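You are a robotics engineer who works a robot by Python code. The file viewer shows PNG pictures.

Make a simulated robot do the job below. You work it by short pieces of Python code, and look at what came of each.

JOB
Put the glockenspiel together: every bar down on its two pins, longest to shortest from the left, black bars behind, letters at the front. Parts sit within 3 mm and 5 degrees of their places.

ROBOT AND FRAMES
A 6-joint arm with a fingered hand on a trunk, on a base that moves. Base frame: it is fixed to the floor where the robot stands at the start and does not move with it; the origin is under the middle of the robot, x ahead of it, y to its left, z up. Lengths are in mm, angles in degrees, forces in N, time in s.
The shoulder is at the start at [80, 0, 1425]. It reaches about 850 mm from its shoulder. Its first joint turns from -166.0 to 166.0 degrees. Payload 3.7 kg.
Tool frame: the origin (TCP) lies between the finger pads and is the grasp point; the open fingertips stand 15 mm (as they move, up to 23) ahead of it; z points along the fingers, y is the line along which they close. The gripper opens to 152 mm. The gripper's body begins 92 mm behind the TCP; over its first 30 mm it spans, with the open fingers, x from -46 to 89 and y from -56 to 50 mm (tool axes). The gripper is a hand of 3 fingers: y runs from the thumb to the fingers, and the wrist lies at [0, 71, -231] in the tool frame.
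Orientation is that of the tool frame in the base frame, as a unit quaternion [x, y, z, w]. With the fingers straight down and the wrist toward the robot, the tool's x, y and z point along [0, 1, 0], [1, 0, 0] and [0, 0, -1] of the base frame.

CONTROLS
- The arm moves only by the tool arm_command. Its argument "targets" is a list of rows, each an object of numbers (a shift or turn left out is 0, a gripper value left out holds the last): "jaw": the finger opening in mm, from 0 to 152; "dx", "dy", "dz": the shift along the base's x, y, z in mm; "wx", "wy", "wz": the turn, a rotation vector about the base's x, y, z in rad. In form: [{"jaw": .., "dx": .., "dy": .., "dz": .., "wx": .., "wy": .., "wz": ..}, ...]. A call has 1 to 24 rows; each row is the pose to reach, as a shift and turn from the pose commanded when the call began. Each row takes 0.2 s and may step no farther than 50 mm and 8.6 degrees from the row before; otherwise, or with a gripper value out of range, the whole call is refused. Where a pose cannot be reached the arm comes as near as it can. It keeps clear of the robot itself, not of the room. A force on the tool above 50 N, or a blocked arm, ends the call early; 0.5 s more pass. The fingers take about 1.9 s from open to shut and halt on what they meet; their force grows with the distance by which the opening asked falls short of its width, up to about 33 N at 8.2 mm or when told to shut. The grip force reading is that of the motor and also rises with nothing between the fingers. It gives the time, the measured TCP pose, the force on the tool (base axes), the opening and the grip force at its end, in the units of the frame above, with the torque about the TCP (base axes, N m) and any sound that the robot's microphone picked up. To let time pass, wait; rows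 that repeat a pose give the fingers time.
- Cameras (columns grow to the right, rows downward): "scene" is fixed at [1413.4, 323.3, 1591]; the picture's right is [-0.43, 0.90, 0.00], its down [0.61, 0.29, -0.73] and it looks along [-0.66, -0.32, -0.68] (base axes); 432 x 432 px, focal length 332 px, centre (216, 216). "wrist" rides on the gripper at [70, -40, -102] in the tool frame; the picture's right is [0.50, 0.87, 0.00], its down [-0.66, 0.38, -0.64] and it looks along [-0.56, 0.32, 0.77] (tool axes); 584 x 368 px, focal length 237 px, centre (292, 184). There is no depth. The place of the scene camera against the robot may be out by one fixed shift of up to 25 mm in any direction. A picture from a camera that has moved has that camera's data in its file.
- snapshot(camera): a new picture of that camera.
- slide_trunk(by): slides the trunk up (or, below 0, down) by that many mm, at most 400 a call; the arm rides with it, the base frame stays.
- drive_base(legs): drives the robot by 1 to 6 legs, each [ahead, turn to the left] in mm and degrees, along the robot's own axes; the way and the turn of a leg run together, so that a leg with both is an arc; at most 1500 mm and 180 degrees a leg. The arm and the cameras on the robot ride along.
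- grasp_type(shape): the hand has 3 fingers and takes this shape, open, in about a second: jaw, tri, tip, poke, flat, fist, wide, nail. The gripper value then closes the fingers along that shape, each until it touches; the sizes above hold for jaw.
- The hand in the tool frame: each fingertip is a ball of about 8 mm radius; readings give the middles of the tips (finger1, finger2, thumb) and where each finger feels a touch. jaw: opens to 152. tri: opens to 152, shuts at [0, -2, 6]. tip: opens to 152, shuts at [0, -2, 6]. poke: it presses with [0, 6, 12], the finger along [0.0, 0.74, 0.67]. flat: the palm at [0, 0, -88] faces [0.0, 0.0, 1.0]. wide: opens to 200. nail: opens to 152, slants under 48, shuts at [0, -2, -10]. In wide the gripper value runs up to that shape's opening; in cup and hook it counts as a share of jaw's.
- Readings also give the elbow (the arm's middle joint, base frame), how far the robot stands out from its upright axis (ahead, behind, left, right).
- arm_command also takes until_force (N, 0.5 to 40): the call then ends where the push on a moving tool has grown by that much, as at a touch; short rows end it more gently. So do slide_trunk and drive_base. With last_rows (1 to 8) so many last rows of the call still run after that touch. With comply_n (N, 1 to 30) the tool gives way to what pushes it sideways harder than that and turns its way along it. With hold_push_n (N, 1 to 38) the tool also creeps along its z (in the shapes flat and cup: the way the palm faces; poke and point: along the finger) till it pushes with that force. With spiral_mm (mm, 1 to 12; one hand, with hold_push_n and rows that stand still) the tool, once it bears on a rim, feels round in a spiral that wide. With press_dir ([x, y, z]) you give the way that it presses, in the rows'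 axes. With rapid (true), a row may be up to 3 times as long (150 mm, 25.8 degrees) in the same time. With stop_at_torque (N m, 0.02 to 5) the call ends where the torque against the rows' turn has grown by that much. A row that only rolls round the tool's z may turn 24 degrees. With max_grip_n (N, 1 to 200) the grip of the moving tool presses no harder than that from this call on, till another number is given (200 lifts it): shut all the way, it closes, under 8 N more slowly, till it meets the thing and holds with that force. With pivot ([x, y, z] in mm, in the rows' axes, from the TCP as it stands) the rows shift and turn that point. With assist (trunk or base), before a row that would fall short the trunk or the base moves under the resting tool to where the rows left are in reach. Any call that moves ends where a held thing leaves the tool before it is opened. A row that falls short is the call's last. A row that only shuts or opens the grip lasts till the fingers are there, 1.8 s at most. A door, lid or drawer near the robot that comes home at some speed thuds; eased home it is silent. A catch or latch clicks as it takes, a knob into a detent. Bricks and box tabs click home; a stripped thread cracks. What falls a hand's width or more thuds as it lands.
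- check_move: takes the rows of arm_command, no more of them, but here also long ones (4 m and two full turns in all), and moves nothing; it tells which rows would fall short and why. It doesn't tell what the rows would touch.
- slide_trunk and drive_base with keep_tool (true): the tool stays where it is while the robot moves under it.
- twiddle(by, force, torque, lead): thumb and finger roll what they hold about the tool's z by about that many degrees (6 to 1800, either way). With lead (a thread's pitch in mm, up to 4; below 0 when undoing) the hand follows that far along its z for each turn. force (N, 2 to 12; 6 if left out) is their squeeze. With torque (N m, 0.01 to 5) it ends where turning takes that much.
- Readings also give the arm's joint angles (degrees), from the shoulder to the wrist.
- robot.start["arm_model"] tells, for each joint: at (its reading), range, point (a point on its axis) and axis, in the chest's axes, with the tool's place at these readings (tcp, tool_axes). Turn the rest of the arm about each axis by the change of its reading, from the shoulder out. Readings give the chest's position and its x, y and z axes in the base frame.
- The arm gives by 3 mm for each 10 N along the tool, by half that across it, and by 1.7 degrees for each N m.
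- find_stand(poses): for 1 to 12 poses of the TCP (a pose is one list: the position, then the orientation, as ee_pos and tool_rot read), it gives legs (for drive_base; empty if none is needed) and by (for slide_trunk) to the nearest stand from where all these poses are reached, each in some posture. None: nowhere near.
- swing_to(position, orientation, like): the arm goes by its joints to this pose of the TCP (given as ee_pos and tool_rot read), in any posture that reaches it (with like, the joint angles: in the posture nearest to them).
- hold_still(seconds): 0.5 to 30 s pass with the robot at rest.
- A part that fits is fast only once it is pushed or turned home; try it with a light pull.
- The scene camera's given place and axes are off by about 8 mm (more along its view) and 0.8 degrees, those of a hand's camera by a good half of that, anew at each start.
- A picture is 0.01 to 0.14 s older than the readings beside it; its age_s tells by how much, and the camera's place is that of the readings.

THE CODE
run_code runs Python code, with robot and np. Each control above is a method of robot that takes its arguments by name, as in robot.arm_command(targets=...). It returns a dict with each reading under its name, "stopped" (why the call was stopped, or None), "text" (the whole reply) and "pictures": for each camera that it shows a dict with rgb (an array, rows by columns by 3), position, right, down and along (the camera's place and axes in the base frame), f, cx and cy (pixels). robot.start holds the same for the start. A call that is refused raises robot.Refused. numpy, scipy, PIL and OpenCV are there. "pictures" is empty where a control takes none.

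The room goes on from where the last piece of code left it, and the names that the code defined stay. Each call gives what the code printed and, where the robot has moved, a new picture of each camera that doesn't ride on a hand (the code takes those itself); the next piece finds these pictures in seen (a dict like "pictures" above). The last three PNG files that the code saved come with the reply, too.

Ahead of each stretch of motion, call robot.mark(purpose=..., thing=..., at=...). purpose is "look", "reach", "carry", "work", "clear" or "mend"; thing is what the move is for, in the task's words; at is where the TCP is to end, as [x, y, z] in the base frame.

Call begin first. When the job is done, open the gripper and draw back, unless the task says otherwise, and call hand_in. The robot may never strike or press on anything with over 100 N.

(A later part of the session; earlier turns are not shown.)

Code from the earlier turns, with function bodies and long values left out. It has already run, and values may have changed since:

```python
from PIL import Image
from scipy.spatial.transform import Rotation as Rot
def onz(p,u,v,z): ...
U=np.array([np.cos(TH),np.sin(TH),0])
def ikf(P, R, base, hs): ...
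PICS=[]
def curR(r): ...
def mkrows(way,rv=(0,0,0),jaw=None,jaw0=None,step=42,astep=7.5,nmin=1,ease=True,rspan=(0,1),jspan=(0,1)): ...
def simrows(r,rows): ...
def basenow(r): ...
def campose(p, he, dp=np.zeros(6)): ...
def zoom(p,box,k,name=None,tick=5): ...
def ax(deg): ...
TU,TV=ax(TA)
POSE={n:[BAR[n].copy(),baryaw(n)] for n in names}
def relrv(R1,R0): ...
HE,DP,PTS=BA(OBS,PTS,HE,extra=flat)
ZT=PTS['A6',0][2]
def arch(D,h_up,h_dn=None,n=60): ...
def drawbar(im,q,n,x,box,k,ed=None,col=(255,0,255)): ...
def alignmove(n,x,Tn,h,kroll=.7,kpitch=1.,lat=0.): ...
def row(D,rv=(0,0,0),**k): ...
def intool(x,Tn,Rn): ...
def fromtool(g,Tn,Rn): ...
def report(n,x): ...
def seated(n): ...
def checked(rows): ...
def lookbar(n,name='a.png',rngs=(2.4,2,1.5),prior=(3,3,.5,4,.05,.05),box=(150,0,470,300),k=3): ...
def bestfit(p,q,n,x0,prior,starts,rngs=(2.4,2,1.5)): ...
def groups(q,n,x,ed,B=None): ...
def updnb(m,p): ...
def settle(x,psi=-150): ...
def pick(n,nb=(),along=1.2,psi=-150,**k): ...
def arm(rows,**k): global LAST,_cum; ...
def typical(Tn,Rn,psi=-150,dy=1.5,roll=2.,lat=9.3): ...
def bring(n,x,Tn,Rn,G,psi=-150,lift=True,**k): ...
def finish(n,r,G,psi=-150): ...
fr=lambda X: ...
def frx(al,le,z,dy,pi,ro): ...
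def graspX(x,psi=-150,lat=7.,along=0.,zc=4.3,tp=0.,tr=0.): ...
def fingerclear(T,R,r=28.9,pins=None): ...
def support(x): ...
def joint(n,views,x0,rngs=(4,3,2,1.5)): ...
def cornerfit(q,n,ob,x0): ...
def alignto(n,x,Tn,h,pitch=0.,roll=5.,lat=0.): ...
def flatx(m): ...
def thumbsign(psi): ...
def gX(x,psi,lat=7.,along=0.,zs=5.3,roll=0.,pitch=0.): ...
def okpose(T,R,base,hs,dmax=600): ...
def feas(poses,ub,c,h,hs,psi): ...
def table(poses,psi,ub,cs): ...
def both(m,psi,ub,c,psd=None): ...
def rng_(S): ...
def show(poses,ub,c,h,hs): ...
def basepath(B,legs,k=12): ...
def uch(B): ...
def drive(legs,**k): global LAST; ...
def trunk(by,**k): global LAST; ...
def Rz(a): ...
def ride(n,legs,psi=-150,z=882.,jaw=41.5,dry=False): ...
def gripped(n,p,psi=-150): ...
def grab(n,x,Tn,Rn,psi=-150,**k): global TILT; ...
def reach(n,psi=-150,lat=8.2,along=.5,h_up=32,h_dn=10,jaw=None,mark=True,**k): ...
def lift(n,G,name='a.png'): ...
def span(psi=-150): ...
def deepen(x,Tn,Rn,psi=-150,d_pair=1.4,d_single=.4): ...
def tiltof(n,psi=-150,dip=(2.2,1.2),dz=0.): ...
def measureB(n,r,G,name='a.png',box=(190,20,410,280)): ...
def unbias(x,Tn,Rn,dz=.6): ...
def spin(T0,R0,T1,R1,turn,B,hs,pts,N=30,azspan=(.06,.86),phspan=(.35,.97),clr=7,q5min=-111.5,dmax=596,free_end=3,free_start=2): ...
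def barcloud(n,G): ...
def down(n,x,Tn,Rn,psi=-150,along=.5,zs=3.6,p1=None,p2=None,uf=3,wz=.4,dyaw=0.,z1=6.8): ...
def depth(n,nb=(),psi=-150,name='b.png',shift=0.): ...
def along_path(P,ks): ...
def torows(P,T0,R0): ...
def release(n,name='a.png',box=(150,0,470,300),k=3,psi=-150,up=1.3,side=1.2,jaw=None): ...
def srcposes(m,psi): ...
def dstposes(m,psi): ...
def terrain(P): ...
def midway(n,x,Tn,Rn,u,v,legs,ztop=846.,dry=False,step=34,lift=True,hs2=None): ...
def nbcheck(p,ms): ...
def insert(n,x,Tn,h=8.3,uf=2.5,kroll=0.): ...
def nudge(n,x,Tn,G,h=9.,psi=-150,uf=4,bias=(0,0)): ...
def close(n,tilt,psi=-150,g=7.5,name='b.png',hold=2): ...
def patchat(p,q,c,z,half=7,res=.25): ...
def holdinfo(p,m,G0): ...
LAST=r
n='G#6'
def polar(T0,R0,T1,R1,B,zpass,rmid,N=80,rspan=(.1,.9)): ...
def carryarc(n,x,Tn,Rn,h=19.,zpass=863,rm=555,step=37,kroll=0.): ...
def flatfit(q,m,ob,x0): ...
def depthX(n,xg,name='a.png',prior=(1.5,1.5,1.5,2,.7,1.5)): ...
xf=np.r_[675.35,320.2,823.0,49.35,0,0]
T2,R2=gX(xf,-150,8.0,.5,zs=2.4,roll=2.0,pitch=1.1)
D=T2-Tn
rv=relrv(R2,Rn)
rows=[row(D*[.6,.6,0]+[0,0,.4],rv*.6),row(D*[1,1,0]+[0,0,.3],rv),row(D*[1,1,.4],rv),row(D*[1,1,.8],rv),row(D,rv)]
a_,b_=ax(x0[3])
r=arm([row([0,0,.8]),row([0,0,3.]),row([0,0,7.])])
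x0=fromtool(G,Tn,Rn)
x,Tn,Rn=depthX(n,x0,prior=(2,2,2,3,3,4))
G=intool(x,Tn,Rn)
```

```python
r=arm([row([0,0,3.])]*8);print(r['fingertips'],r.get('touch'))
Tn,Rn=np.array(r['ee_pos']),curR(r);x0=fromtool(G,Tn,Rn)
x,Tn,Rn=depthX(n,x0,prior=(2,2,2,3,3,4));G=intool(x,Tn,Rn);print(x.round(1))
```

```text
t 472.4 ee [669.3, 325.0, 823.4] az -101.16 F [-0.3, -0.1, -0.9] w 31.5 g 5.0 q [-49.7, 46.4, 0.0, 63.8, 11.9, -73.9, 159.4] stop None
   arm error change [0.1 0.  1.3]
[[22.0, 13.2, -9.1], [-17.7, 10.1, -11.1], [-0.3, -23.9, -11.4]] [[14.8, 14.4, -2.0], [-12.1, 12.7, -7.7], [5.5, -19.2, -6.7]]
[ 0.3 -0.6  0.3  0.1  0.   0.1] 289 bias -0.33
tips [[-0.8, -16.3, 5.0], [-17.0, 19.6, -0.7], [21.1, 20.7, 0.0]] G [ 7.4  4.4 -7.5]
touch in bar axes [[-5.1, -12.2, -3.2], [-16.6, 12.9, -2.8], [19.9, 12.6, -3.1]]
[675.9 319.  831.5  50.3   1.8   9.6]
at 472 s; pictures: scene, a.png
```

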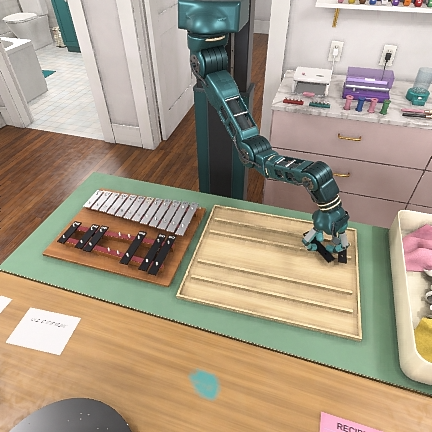

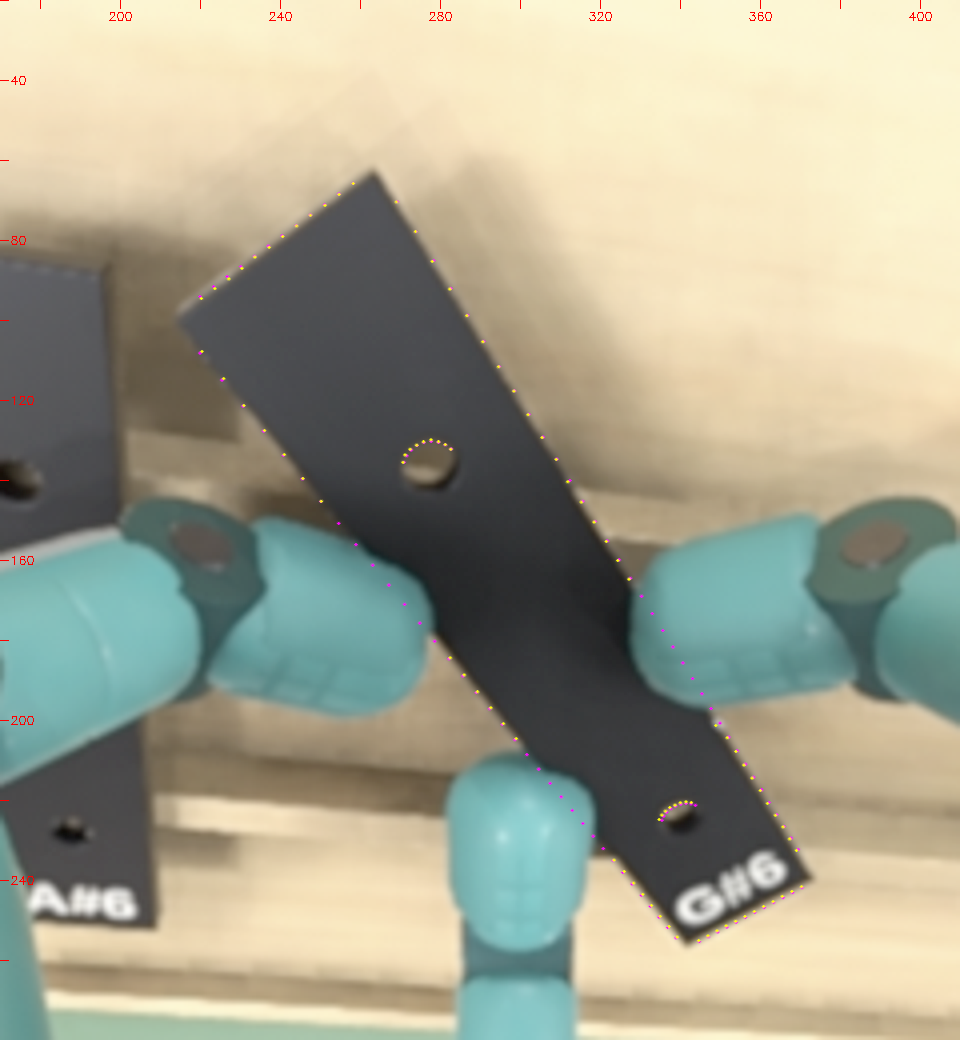

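```python
B,hs=basenow(LAST);D,rv=alignmove(n,x,Tn,20.,kroll=0,kpitch=1)
way=arch(D,41,9);rows=mkrows(way,rv,step=31,rspan=(.25,.88));print(len(rows),np.degrees(rv).round(1))
o=[ikf(Tn+[w['dx'],w['dy'],w['dz']],Rot.from_rotvec([w['wx'],w['wy'],w['wz']]).as_matrix()@Rn,B,hs) for w in rows]
print('d',[round(k[1]) for k in o],'q5',[round(k[0][5]) for k in o],'q6',[round(k[0][6]) for k in o],'elb',[(round(k[2]@U),round(k[2][2])) for k in o[::3]],[round(Tn[2]+w['dz']) for w in rows])
ok=all(okpose(Tn+[w['dx'],w['dy'],w['dz']],Rot.from_rotvec([w['wx'],w['wy'],w['wz']]).as_matrix()@Rn,B,hs) is not None for w in rows);print(ok)
if ok and len(rows)<=24:
    robot.mark(purpose='carry',thing='bar '+n,at=(Tn+D-[0,0,10]).round().tolist())
    r=arm(checked(rows));print(r['fingertips'],r.get('touch'))
    if not r['stopped']: x,Tn,Rn,x2=measureB(n,r,G)
```

```text
22 [  0.9  -1.6 -42.3]
d [546, 534, 518, 505, 493, 482, 471, 462, 454, 448, 444, 442, 441, 442, 445, 450, 456, 464, 475, 488, 502, 506] q5 [-76, -82, -86, -89, -91, -94, -95, -96, -97, -98, -99, -99, -99, -99, -98, -97, -96, -95, -94, -93, -91, -90] q6 [160, 160, 158, 156, 154, 153, 153, 154, 154, 154, 154, 154, 154, 153, 153, 153, 152, 152, 151, 147, 144, 143] elb [(518, 1001), (529, 980), (537, 958), (541, 944), (548, 940), (558, 945), (571, 959), (581, 975)] [837, 860, 865, 865, 865, 865, 865, 865, 865, 865, 865, 865, 865, 865, 865, 865, 865, 865, 865, 865, 861, 855]
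True
t 477.2 ee [922.1, -207.2, 854.7] az -143.65 F [0.7, -0.1, -0.2] w 31.2 g 5.8 q [15.1, 41.0, 0.0, 81.5, 24.4, -89.8, 143.4] stop None
   arm error change [0.6 0.6 0.1]
[[22.0, 13.2, -9.1], [-17.3, 9.2, -10.5], [-0.3, -23.9, -11.4]] [[14.9, 14.3, -2.4], [-10.7, 12.7, -9.1], [5.9, -18.4, -8.1]]
pins 1 5 dp [0.24 0.29 0.07] [0. 0. 0.] med 0.16
yaw err -0.2 pitch -0.0 roll 9.6 | pin minus hole (along,left,height): [[-0.66, -0.82, 20.4], [-0.66, -0.58, 20.5]]
  edge fit shift [ 0.6 -0.1  0.  -0.1 -0.3  1.4] score 204 bias -0.32 yaw err -0.27 pitch -0.3 roll 11.0 | pin minus hole (along,left,height): [[-1.29, -0.81, 20.3], [-1.28, -0.48, 20.7]]
at 477 s; pictures: scene, a.png
```

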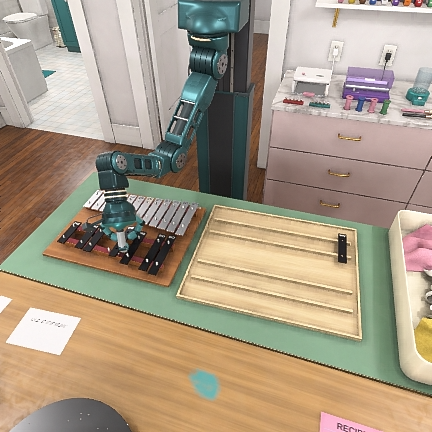

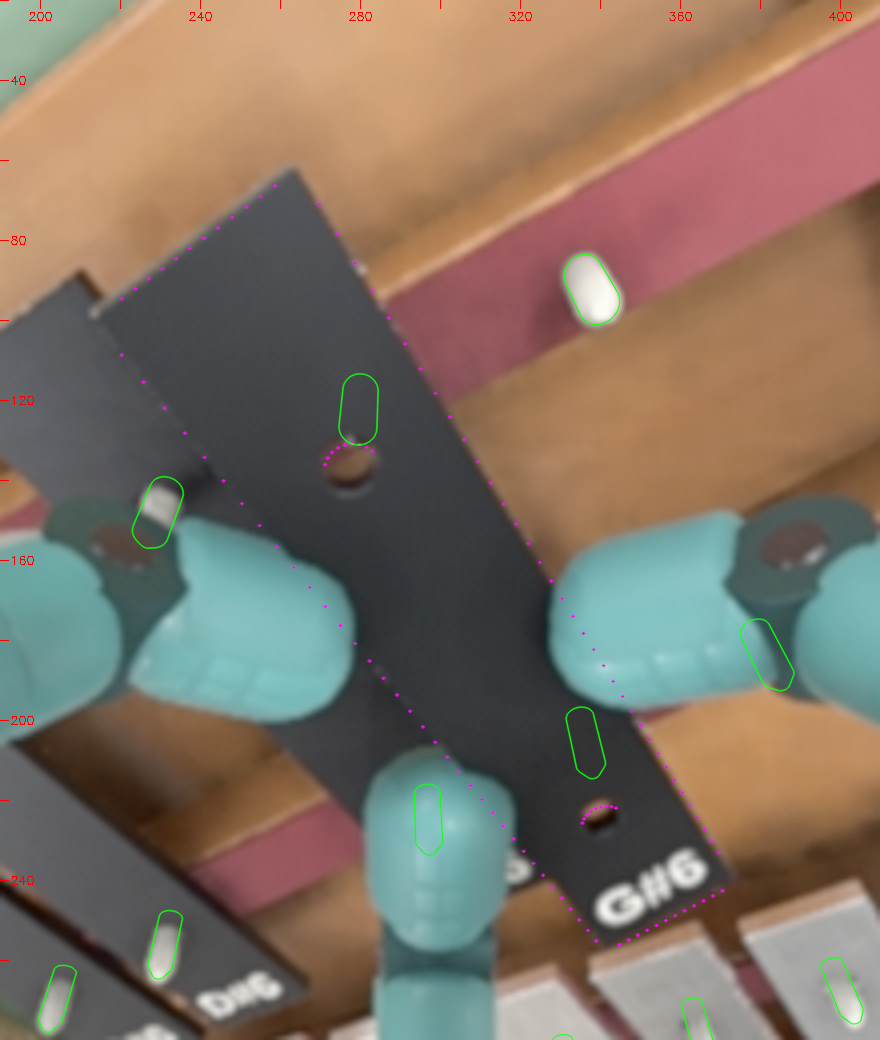

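```python
x=unbias((2*x+x2)/3,Tn,Rn,.4);G=intool(x,Tn,Rn);report(n,x)
r=insert(n,x,Tn,h=9.5,uf=3.2)
x,Tn,Rn,x2=measureB(n,r,G)
```

```text
yaw err -0.22 pitch -0.1 roll 10.1 | pin minus hole (along,left,height): [[-0.59, -0.94, 20.0], [-0.59, -0.67, 20.1]]
insert [ -0.5  -0.7 -10.5] [-0.   0.1  0.2]
t 478.7 ee [921.3, -208.9, 844.5] az -143.5 F [0.5, 0.0, -0.6] w 31.2 g 4.9 q [15.1, 40.5, 0.0, 80.5, 24.2, -88.9, 142.8] stop None
   arm error change [-0.3 -1.   0.3]
[[15.0, 14.1, -2.0], [-11.0, 13.7, -8.9], [5.8, -19.7, -7.9]]
pins 3 4 dp [-0.15 -0.24  1.1 ] [-0.02  0.   -0.03] med 0.17
yaw err -0.11 pitch 0.2 roll 10.0 | pin minus hole (along,left,height): [[0.31, 0.11, 10.7], [0.31, 0.24, 10.4]]
  edge fit shift [ 0.7 -0.3  0.8 -0.1 -0.2  0.8] score 227 bias -0.44 yaw err -0.23 pitch -0.0 roll 10.8 | pin minus hole (along,left,height): [[-0.32, 0.38, 11.4], [-0.32, 0.66, 11.4]]
at 479 s; pictures: scene, a.png
```

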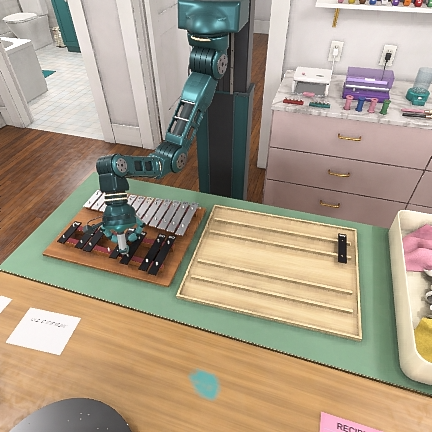

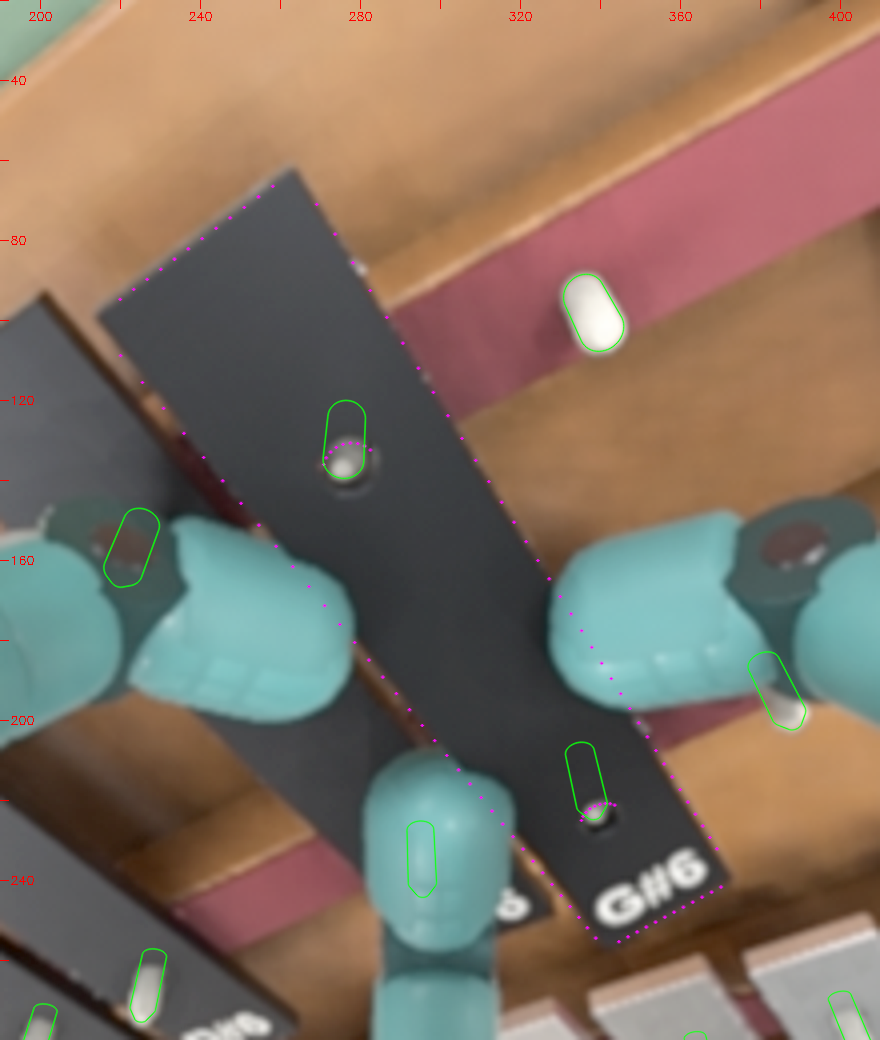

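```python
r=arm([row([0,0,-1.2]),row([0,0,-2.2])],until_force=2.5);print(r.get('touch'))
xs=release(n,up=.4,side=0.,jaw=40.5)
```

```text
t 479.4 ee [921.0, -209.0, 843.8] az -143.5 F [0.0, -0.1, 1.5] w 31.3 g 5.6 q [15.1, 40.4, 0.0, 80.3, 24.2, -88.6, 142.7] stop None
   arm error change [-0.3 -0.1  1.5]
[[14.8, 14.2, -2.8], [-11.4, 13.9, -8.3], [5.8, -20.7, -7.5]]
t 480.8 ee [922.6, -209.2, 843.6] az -143.5 F [1.7, -1.1, 3.8] w 41.3 g 0.1 q [15.1, 40.6, 0.0, 80.0, 24.3, -88.7, 142.7] stop None
   arm error change [ 1.6 -0.2 -0.6]
40.5 [[24.9, 14.6, -10.5], [-24.5, 13.9, -10.1], [0.7, -28.5, -9.5]] [None, [-39.3, 21.0, -7.3], None]
pins 4 3 dp [-0.65 -0.09  0.43] [-0.06  0.01  0.01] med 0.15
SEATED? G#6 score 271 yaw err -0.11 pitch -0.0 roll -0.3 | pin minus hole (along,left,height): [[0.46, -0.42, 0.2], [0.46, -0.29, 0.3]]
at 481 s; pictures: scene, a.png
```

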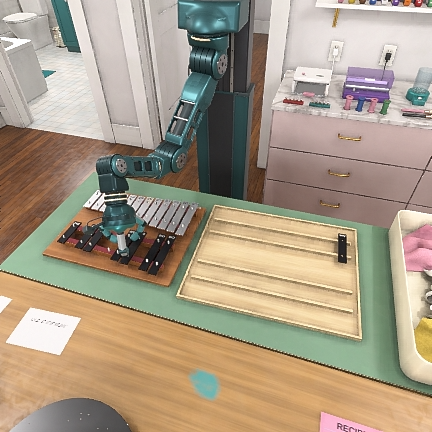

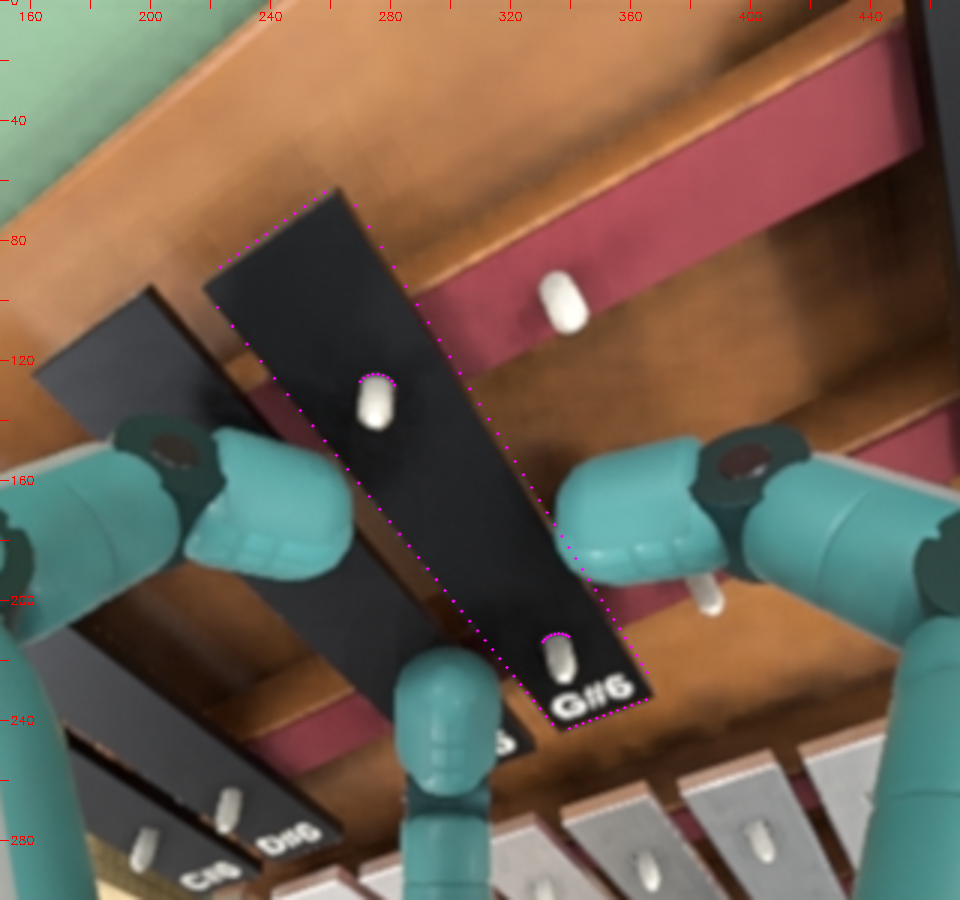

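```python
n='A#6';B,hs=basenow(LAST);Tn,Rn=np.array(LAST['ee_pos']),curR(LAST);print(B,hs,POSE[n])
for hs_ in(1208,1198):
    print(hs_,'src',show([gX(flatx(n),-90,8,0,z_,.8) for z_ in(3,19)],*uch(B),hs_))
    for ro in(0,1.,-1.5): print('   dst roll',ro,show([gX(seated(n),-90,9,0,z_,ro) for z_ in(12,23,31)],*uch(B),hs_))
T,R=gX(flatx(n),-90,8.,0,zs=19);D=T-Tn;rv=relrv(R,Rn)
rows=mkrows(arch(D,28,10),rv,step=45,rspan=(.2,.9));print(len(rows));print([(k[0],k[1][5],k[1][6]) for k in simrows(LAST,rows)]);print(robot.check_move(targets=rows)['text'])
print([okpose(Tn+[w['dx'],w['dy'],w['dz']],Rot.from_rotvec([w['wx'],w['wy'],w['wz']]).as_matrix()@Rn,B,hs) is not None for w in rows],[(round(w['dy']),round(Tn[2]+w['dz'])) for w in rows])
```

```text
(293.5, -198.6, np.float64(8.545780969300354)) 1208.8 [array([644.18474272, 388.97343102, 824.30095788]), np.float64(9.127269643961334)]
1208 src d593 q5 -65 q6 136.1 elb(531,1055) | d589 q5 -68 q6 137.8 elb(531,1055)
   dst roll 0 d597 q5 -109 q6 77.1 elb(632,1080) | d595 q5 -111 q6 78.7 elb(632,1080) | d593 q5 -112 q6 79.8 elb(632,1081)
   dst roll 1.0 d599 q5 -108 q6 76.2 elb(632,1084) | d596 q5 -110 q6 78.0 elb(632,1084) | d595 q5 -112 q6 79.1 elb(632,1084)
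   dst roll -1.5 d594 q5 -110 q6 78.1 elb(631,1075) | d592 q5 -111 q6 79.6 elb(631,1076) | d590 q5 -113 q6 80.6 elb(631,1077)
1198 src d590 q5 -67 q6 137.2 elb(531,1044) | d586 q5 -69 q6 138.7 elb(531,1045)
   dst roll 0 d595 q5 -111 q6 78.5 elb(632,1070) | d593 q5 -112 q6 80.0 elb(632,1071) | d591 q5 -113 q6 81.1 elb(632,1072)
   dst roll 1.0 d597 q5 -110 q6 77.8 elb(632,1074) | d594 q5 -112 q6 79.4 elb(632,1074) | d593 q5 -113 q6 80.5 elb(633,1075)
   dst roll -1.5 d592 q5 -111 q6 79.4 elb(631,1065) | d590 q5 -113 q6 80.8 elb(632,1067) | d589 q5 -114 q6 81.8 elb(632,1068)
17
[(503, -91, 144), (482, -94, 149), (464, -96, 154), (451, -97, 157), (443, -98, 157), (439, -99, 157), (439, -99, 156), (443, -99, 156), (451, -98, 155), (462, -97, 154), (478, -95, 152), (496, -92, 150), (518, -89, 148), (542, -85, 144), (568, -79, 141), (588, -70, 139), (591, -67, 138)]
every row is in reach
fingertips at the last pose, as now bent (base frame): [[671.0, 372.0, 842.0], [622.0, 364.0, 842.0], [640.0, 410.0, 842.0]]
[True, True, True, True, True, True, True, True, True, True, True, True, True, True, True, True, True] [(6, 862), (40, 872), (81, 872), (121, 872), (161, 872), (202, 872), (242, 872), (282, 872), (323, 872), (363, 872), (403, 872), (444, 872), (484, 872), (524, 872), (565, 871), (589, 845), (590, 833)]
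at 481 s; pictures: scene
```

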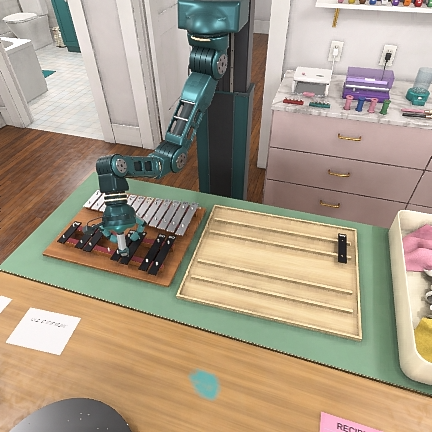

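```python
robot.mark(purpose='reach',thing='bar A#6',at=(T-[0,0,16]).round().tolist())
r=arm(checked(rows),max_grip_n=200);print(r['fingertips'],span(-90),basenow(r))
x,Tn,Rn=lookbar(n,prior=(4,4,1.5,3,.05,.05),name=None);p=PICS[-1];q=campose(p,HE);print(x.round(1),x[:3]@TU)
box=(190,20,410,280);a=np.array(drawbar(zoom(p,box,4,None,20),q,n,x,box,4)).astype(float);Image.fromarray((255*(a/255)**.7).astype(np.uint8)).save('a.png')
```

```text
t 484.7 ee [646.0, 380.6, 832.3] az -80.83 F [0.5, 0.0, 0.8] w 41.4 g 0.0 q [-51.8, 58.1, 0.0, 40.5, 26.1, -67.7, 137.9] stop None
   arm error change [ 0.5 -0.5 -1. ]
[[24.9, 14.6, -10.5], [-24.5, 13.9, -10.1], [0.7, -28.5, -9.5]] 42.766871780273355 ((293.4, -198.2, np.float64(8.551446835430635)), 1208.8)
A#6 seen minus map [ 1.26 -2.96 -1.28  0.05 -0.01 -0.  ] edges 93 score 228 med 0.33
[645.4 386.  823.    9.2  -0.   -0. ] 700.7835474143029
at 485 s; pictures: scene, a.png
```

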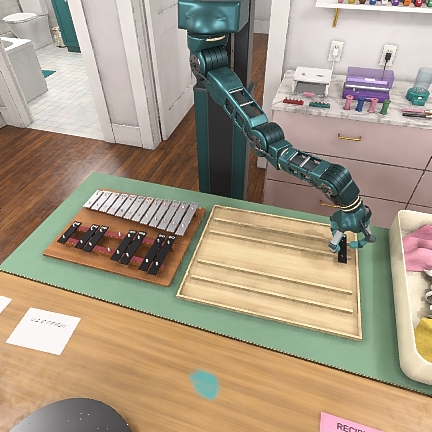

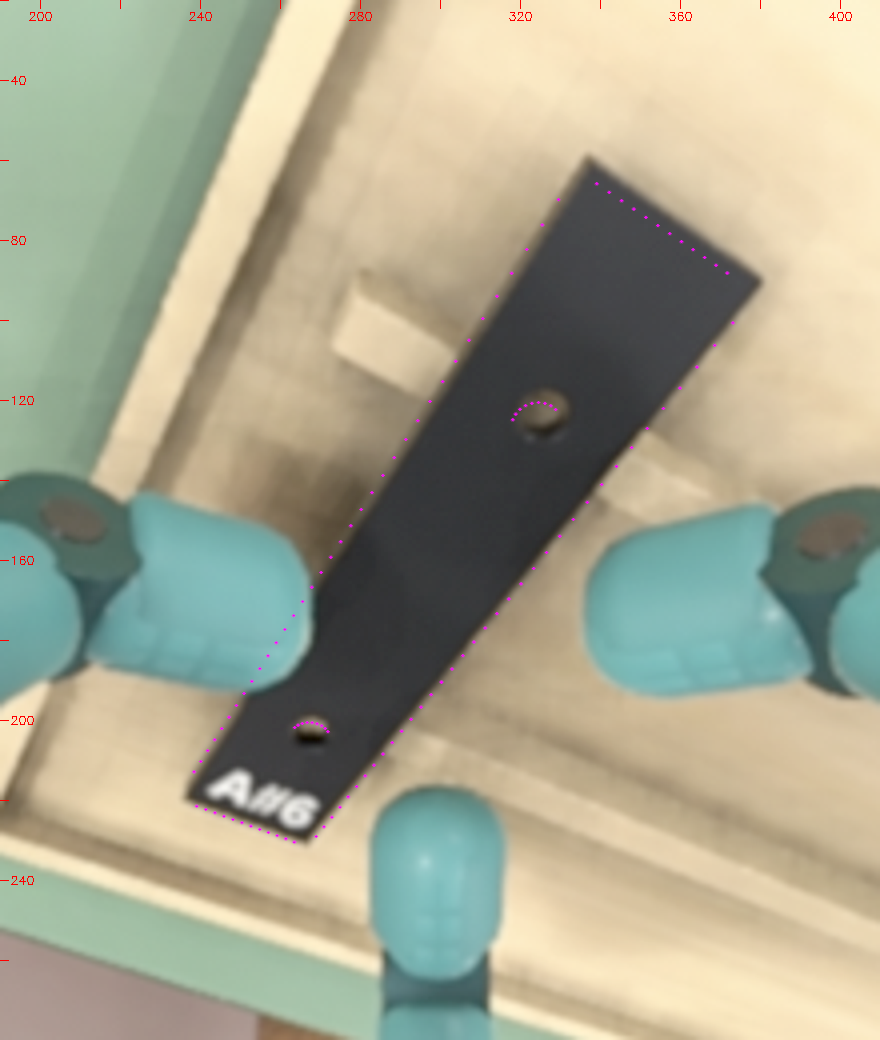

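```python
ob={'fl':(337,59),'fr':(380.75,90.25),'h1':(326,123.5),'h0':(267.75,202.75),'nl':(236.5,219.5),'nr':(266.25,230.75)};ob={k:(v[0]-.5,v[1]-.5) for k,v in ob.items()}
x1=cornerfit(q,n,ob,x);print(x1.round(1));x1[4:]=0
sc,x,ed,sd=bestfit(p,q,n,x1,(1,1,1.,2,.3,.3),[(0,0,0,0),(0,0,.7,0)],(2,1.5,1.2));print(x.round(1),round(sc),sd.round(2),groups(q,n,x,ed),x[:3]@TU)
for px_ in[(273,106),(295,118),(340,146),(353,128),(296,203),(400,243),(400,250)]: print('strip',(lambda X:(round(X@TU,1),round(X@TV,1)))(onz(q,*px_,x[2]-4.3)))
box=(190,20,410,280);a=np.array(drawbar(zoom(p,box,4,None,20),q,n,x,box,4,ed)).astype(float);Image.fromarray((255*(a/255)**.7).astype(np.uint8)).save('a.png')
```

```text
corner fit [ 2.   1.5  0.7 -0.   0.1 -0.6] 1.0
[647.4 387.5 823.8   9.2   0.   -0.6]
[647.4 387.1 824.9   9.1   0.    0.1] 319 [ 0.08  0.12  0.31  0.1   0.18  0.29 -0.33  0.16] {'s+': -0.33, 'e+': -0.33, 'h+': -0.22, 's-': -0.34, 'e-': -0.29, 'h-': -0.44} 702.9191161655796
strip (np.float64(729.0), np.float64(300.1))
strip (np.float64(729.0), np.float64(287.5))
strip (np.float64(727.3), np.float64(257.4))
strip (np.float64(739.6), np.float64(258.2))
strip (np.float64(676.5), np.float64(256.1))
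strip (np.float64(680.1), np.float64(162.6))
strip (np.float64(673.3), np.float64(155.6))
at 485 s; pictures: a.png
```

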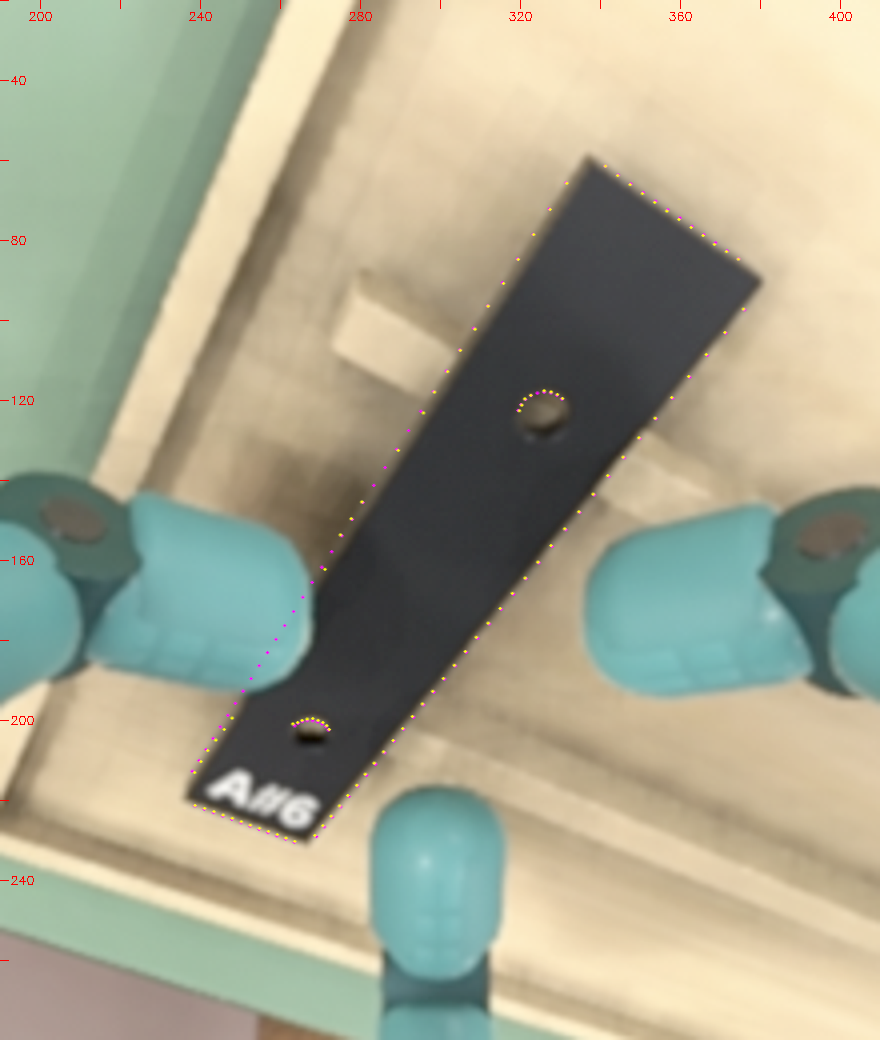

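```python
xf=np.r_[647.4,387.2,824.5,9.15,0,0];POSE[n]=[np.r_[xf[:2],ZT],xf[3]]
T1,R1=gX(xf,-90,8.1,0.,zs=7.,roll=.8);T2,R2=gX(xf,-90,8.1,0.,zs=2.6,roll=.8);D1=T1-Tn;D2=T2-Tn;rv=relrv(R2,Rn);print(D2.round(1),np.degrees(rv).round(1))
rows=[row(D1*[min(1,f_*2),min(1,f_*2),f_],rv*min(1,f_*2)) for f_ in(.35,.7,1)]+[row(D1+(D2-D1)*f_,rv) for f_ in(.45,.75,1)]
r=arm(checked(rows),until_force=4.5);print(r['fingertips'],r.get('touch'),basenow(r))
x,Tn,Rn=depthX(n,xf,prior=(1.5,1.5,1,1,.3,.5));print(x.round(1))
```

```text
[  3.1  -1.6 -16.1] [ 0.7 -0.1 -0. ]
t 486.2 ee [646.8, 380.4, 816.7] az -80.82 F [0.4, -0.2, -0.1] w 41.4 g 0.1 q [-51.4, 57.4, 0.0, 38.6, 27.0, -64.9, 136.0] stop None
   arm error change [-2.3  1.4  0.5]
[[24.9, 14.6, -10.5], [-24.5, 13.9, -10.1], [0.7, -28.5, -9.5]] None ((293.5, -198.0, np.float64(8.551446835430635)), 1208.8)
[-2.   0.3 -0.1  0.1 -0.   0. ] 260 bias -0.35
tips [[25.6, -22.1, 3.0], [-23.8, -21.3, 2.6], [1.5, 21.1, 2.5]] G [-0.7 -7.4 -7.2]
touch in bar axes []
[645.4 387.5 824.4   9.3  -0.    0. ]
at 486 s; pictures: scene, a.png
```

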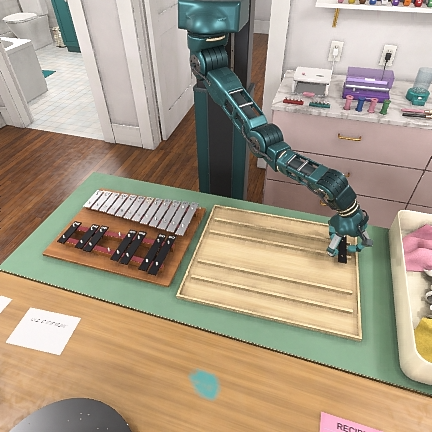

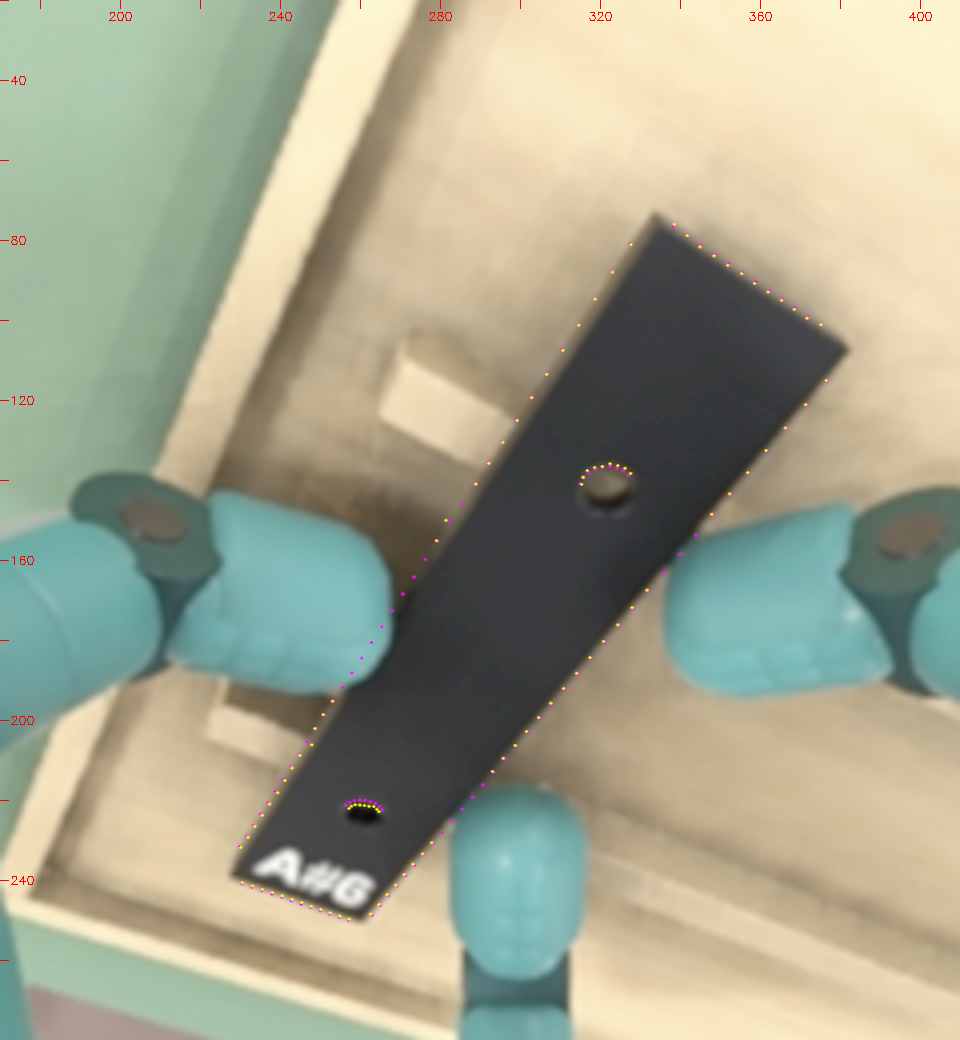

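```python
a_,b_=ax(x[3]);d0=-a_*.8-b_*.5
r=arm([row(d0+[0,0,z_]) for z_ in(-.8,-1.6,-2.4)],until_force=4.);print(r['fingertips'],r.get('touch'))
x,Tn,Rn=depthX(n,x,prior=(1.5,1.5,1,1,.3,.5));print(x.round(1))
```

```text
t 487.1 ee [646.9, 379.0, 815.9] az -80.82 F [0.6, 0.2, 2.7] w 41.2 g 0.1 q [-51.4, 57.1, 0.0, 38.9, 27.0, -64.8, 135.9] stop None
   arm error change [ 0.8 -0.8  1.6]
[[24.9, 14.6, -10.5], [-24.5, 13.9, -10.1], [0.7, -28.5, -9.5]] [[24.9, 14.0, -1.9], [-28.0, 11.1, -2.2], None]
[-0.  -1.1  0.2  0.  -0.1  0.2] 261 bias -0.35
tips [[25.4, -22.6, 1.7], [-24.0, -21.8, 1.2], [1.3, 20.6, 1.2]] G [-0.6 -7.9 -8.6]
touch in bar axes [[25.5, -21.9, -6.9], [-27.4, -18.9, -6.7], None]
[645.4 386.4 824.6   9.3  -0.2   0.2]
at 487 s; pictures: scene, a.png
```

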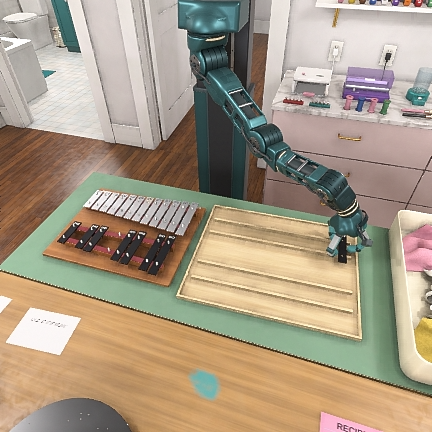

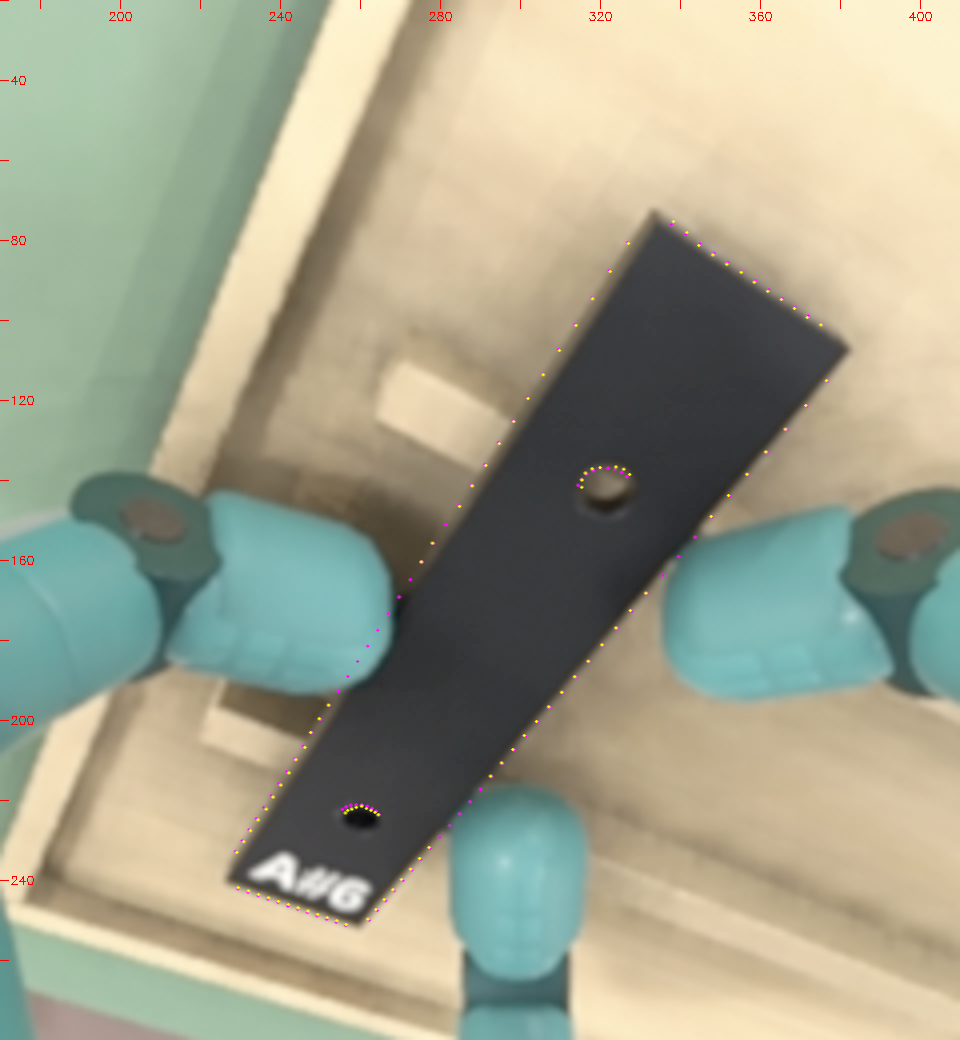

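```python
r=arm([row([0,0,-1.7*f_],jaw=0.) for f_ in(0,.3,.65,1,1,1,1,1)],max_grip_n=7.5);print(r['fingertips'],r.get('touch'))
x0=typical(np.array(r['ee_pos']),curR(r),-90,dy=0,roll=1.,lat=8.5);a_,b_=ax(x0[3]);x0[:3]+=a_*((x[:3]-x0[:3])@a_);x0[2]=824.6
x,Tn,Rn=depthX(n,x0,prior=(2,2,1,3,1,2));G=intool(x,Tn,Rn);print(x.round(1))
```

```text
t 489.4 ee [646.8, 379.3, 812.6] az -80.82 F [0.4, 1.3, 1.5] w 32.2 g 5.3 q [-51.4, 57.0, 0.0, 38.4, 27.2, -64.4, 135.7] stop None
   arm error change [-0.1  0.3 -1.6]
[[11.1, 6.4, -11.4], [-12.7, 6.2, -10.8], [0.5, -31.7, -10.5]] [[13.9, 2.9, -9.2], [-13.1, -0.1, -10.8], [0.6, -25.1, -10.3]]
[ 1.3  4.9  7.8  2.1 -3.8  1. ] 175 bias -1.11
tips [[7.9, -20.2, -8.7], [-15.8, -19.1, -7.8], [-1.3, 18.3, -8.5]] G [  1.9 -13.5 -19.3]
touch in bar axes [[10.7, -16.7, -11.0], [-16.0, -12.8, -7.7], [-1.5, 11.7, -8.8]]
[646.5 392.6 832.4  11.2  -3.8   0. ]
at 489 s; pictures: scene, a.png
```

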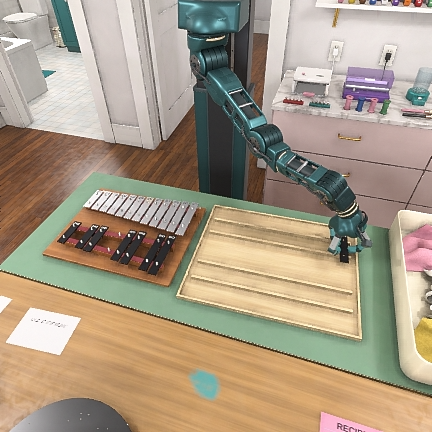

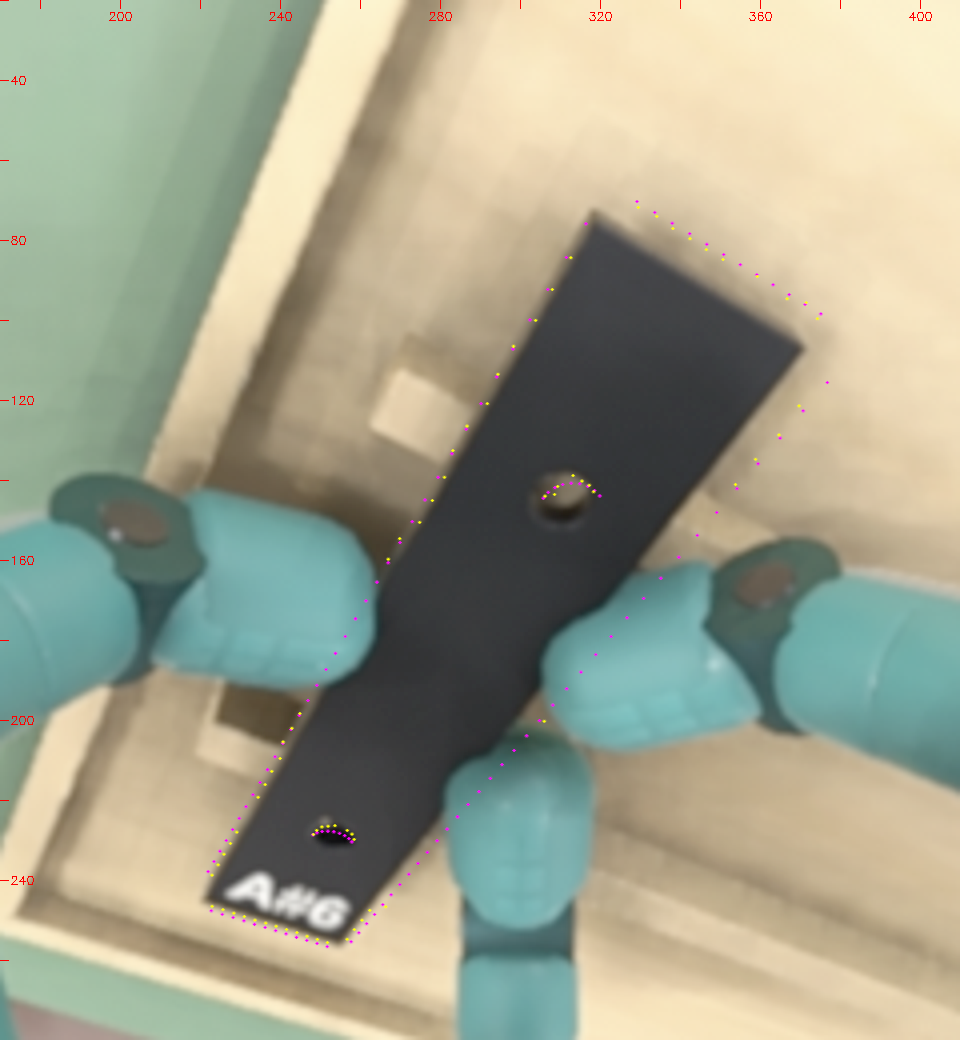

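```python
p=PICS[-1];q=campose(p,HE)
ob={'fl':(318.5,73.75),'fr':(371.25,107),'h1':(310.25,144.75),'h0':(253.25,228.25),'nl':(221,244.75),'nr':(255,256.25)};ob={k:(v[0]-.5,v[1]-.5) for k,v in ob.items()}
x1=cornerfit(q,n,ob,xf);print(x1.round(1))
x,Tn,Rn=depthX(n,x1,prior=(.8,.8,.8,1.5,1.5,2.5));G=intool(x,Tn,Rn);print(x.round(1));print(LAST['text'])
```

```text
corner fit [-4.8  3.4 -0.6  1.7  0.1 -1.3] 0.8
[642.6 390.6 823.9  10.8   0.1  -1.3]
[-0.5 -0.9  0.2 -0.1  0.4  1.6] 219 bias -0.4
tips [[13.5, -18.1, 0.3], [-10.3, -17.3, -0.5], [4.0, 20.3, -0.4]] G [ -2.9 -11.3 -11.1]
touch in bar axes [[16.4, -14.7, -1.8], [-10.5, -11.0, -0.5], [3.9, 13.7, -0.6]]
[642.1 389.8 824.1  10.7   0.5   0.3]
clock: 489.4
ee_pos: [646.8, 379.3, 812.6]
tool_rot: [0.997, 0.08, 0.001, -0.007]
ft_force: [0.4, 1.3, 1.5]
mean force: [0.02, -0.32, 1.72]
wrist_torque: [-0.02, -0.04, -0.01]
gripper_width: 32.2
grip_force: 5.3
shape: nail
fingertips: [[11.1, 6.4, -11.4], [-12.7, 6.2, -10.8], [0.5, -31.7, -10.5]]
touch: [[13.9, 2.9, -9.2], [-13.1, -0.1, -10.8], [0.6, -25.1, -10.3]]
joint angles: [-51.4, 57.0, 0.0, 38.4, 27.2, -64.4, 135.7]
elbow: [523.9, 77.3, 1049.7]
joints allow a turn about the tool's z of: [20.0, -10.0]
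trunk travel left (down, up): [-569.0, 271.0]
robot x, y, heading: [296.7, -197.4, 8.6]
stands out: [530.0, 268.0, 601.0, 304.0]
chest position: [293.3, -198.1, 1208.8]
chest axes: [[0.9889, 0.1488, 0.0001], [-0.1488, 0.9889, -0.0001], [-0.0001, 0.0001, 1.0]]
stops so far: 2
at 489 s; pictures: a.png
```

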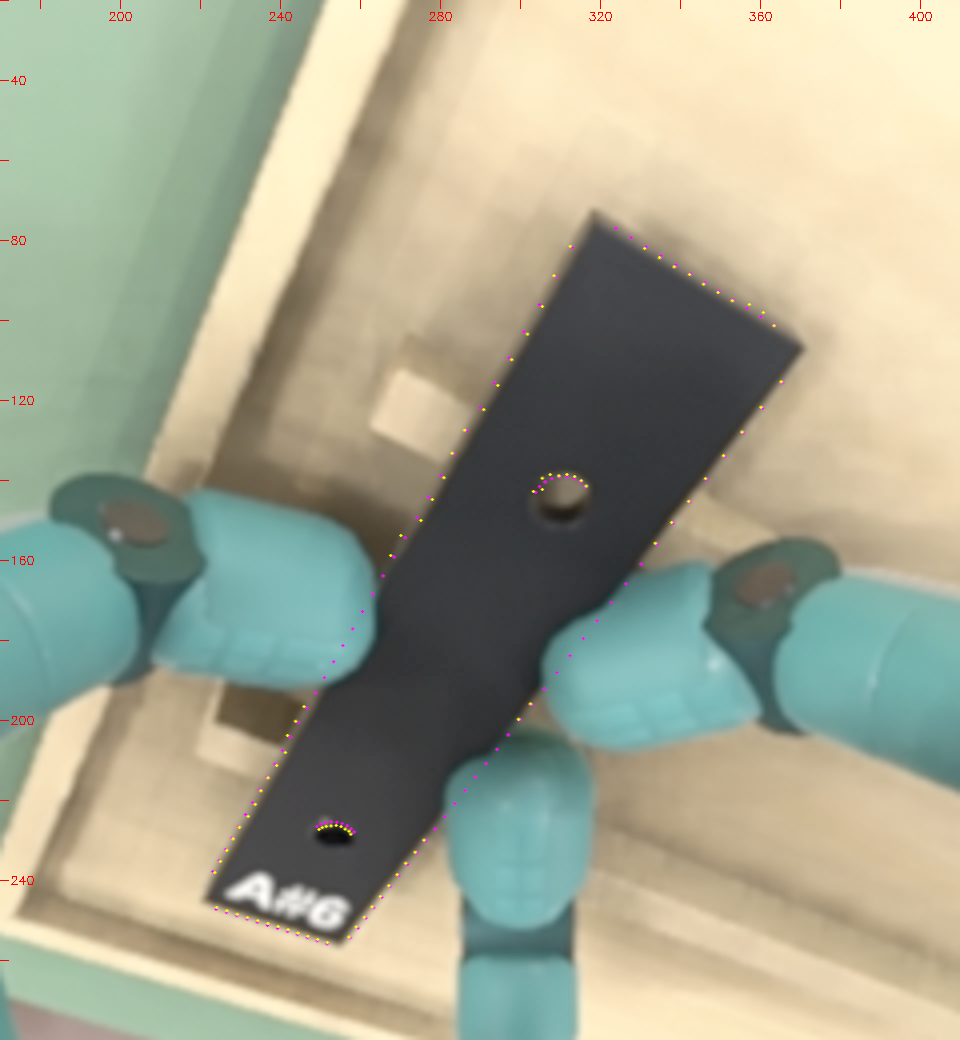

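```python
robot.mark(purpose='carry',thing='bar '+n,at=(seated(n)[:3]+[0,-10,2]).round().tolist())
r=arm([row([0,0,1.]),row([0,0,4.]),row([0,0,9.]),row([0,0,10.]),row([0,0,10.])]);print(r['fingertips'],r.get('touch'))
Tn,Rn=np.array(r['ee_pos']),curR(r);x0=fromtool(G,Tn,Rn)
x,Tn,Rn=depthX(n,x0,prior=(2,2,2,3,3,6));print(x.round(1))
```

```text
t 490.9 ee [647.2, 378.8, 822.5] az -80.82 F [0.2, -0.3, -0.6] w 32.6 g 4.9 q [-51.4, 57.0, 0.0, 40.7, 26.7, -66.4, 136.8] stop None
   arm error change [ 0.4 -0.5 -0.1]
[[10.6, 6.5, -10.7], [-13.3, 8.3, -10.5], [0.5, -31.7, -10.5]] [[10.6, 0.0, -10.1], [-13.3, 0.9, -10.1], [0.5, -24.2, -10.1]]
[ 0.9  0.6  1.5  0.3 -1.2  1.1] 237 bias -0.47
tips [[12.0, -18.5, -1.6], [-12.0, -19.5, -1.6], [3.1, 20.0, -2.1]] G [ -2.  -11.6 -12.4]
touch in bar axes [[12.2, -12.0, -2.2], [-11.7, -12.1, -2.0], [2.9, 12.5, -2.4]]
[643.4 389.9 835.3  11.   -0.6   1.5]
at 491 s; pictures: scene, a.png
```

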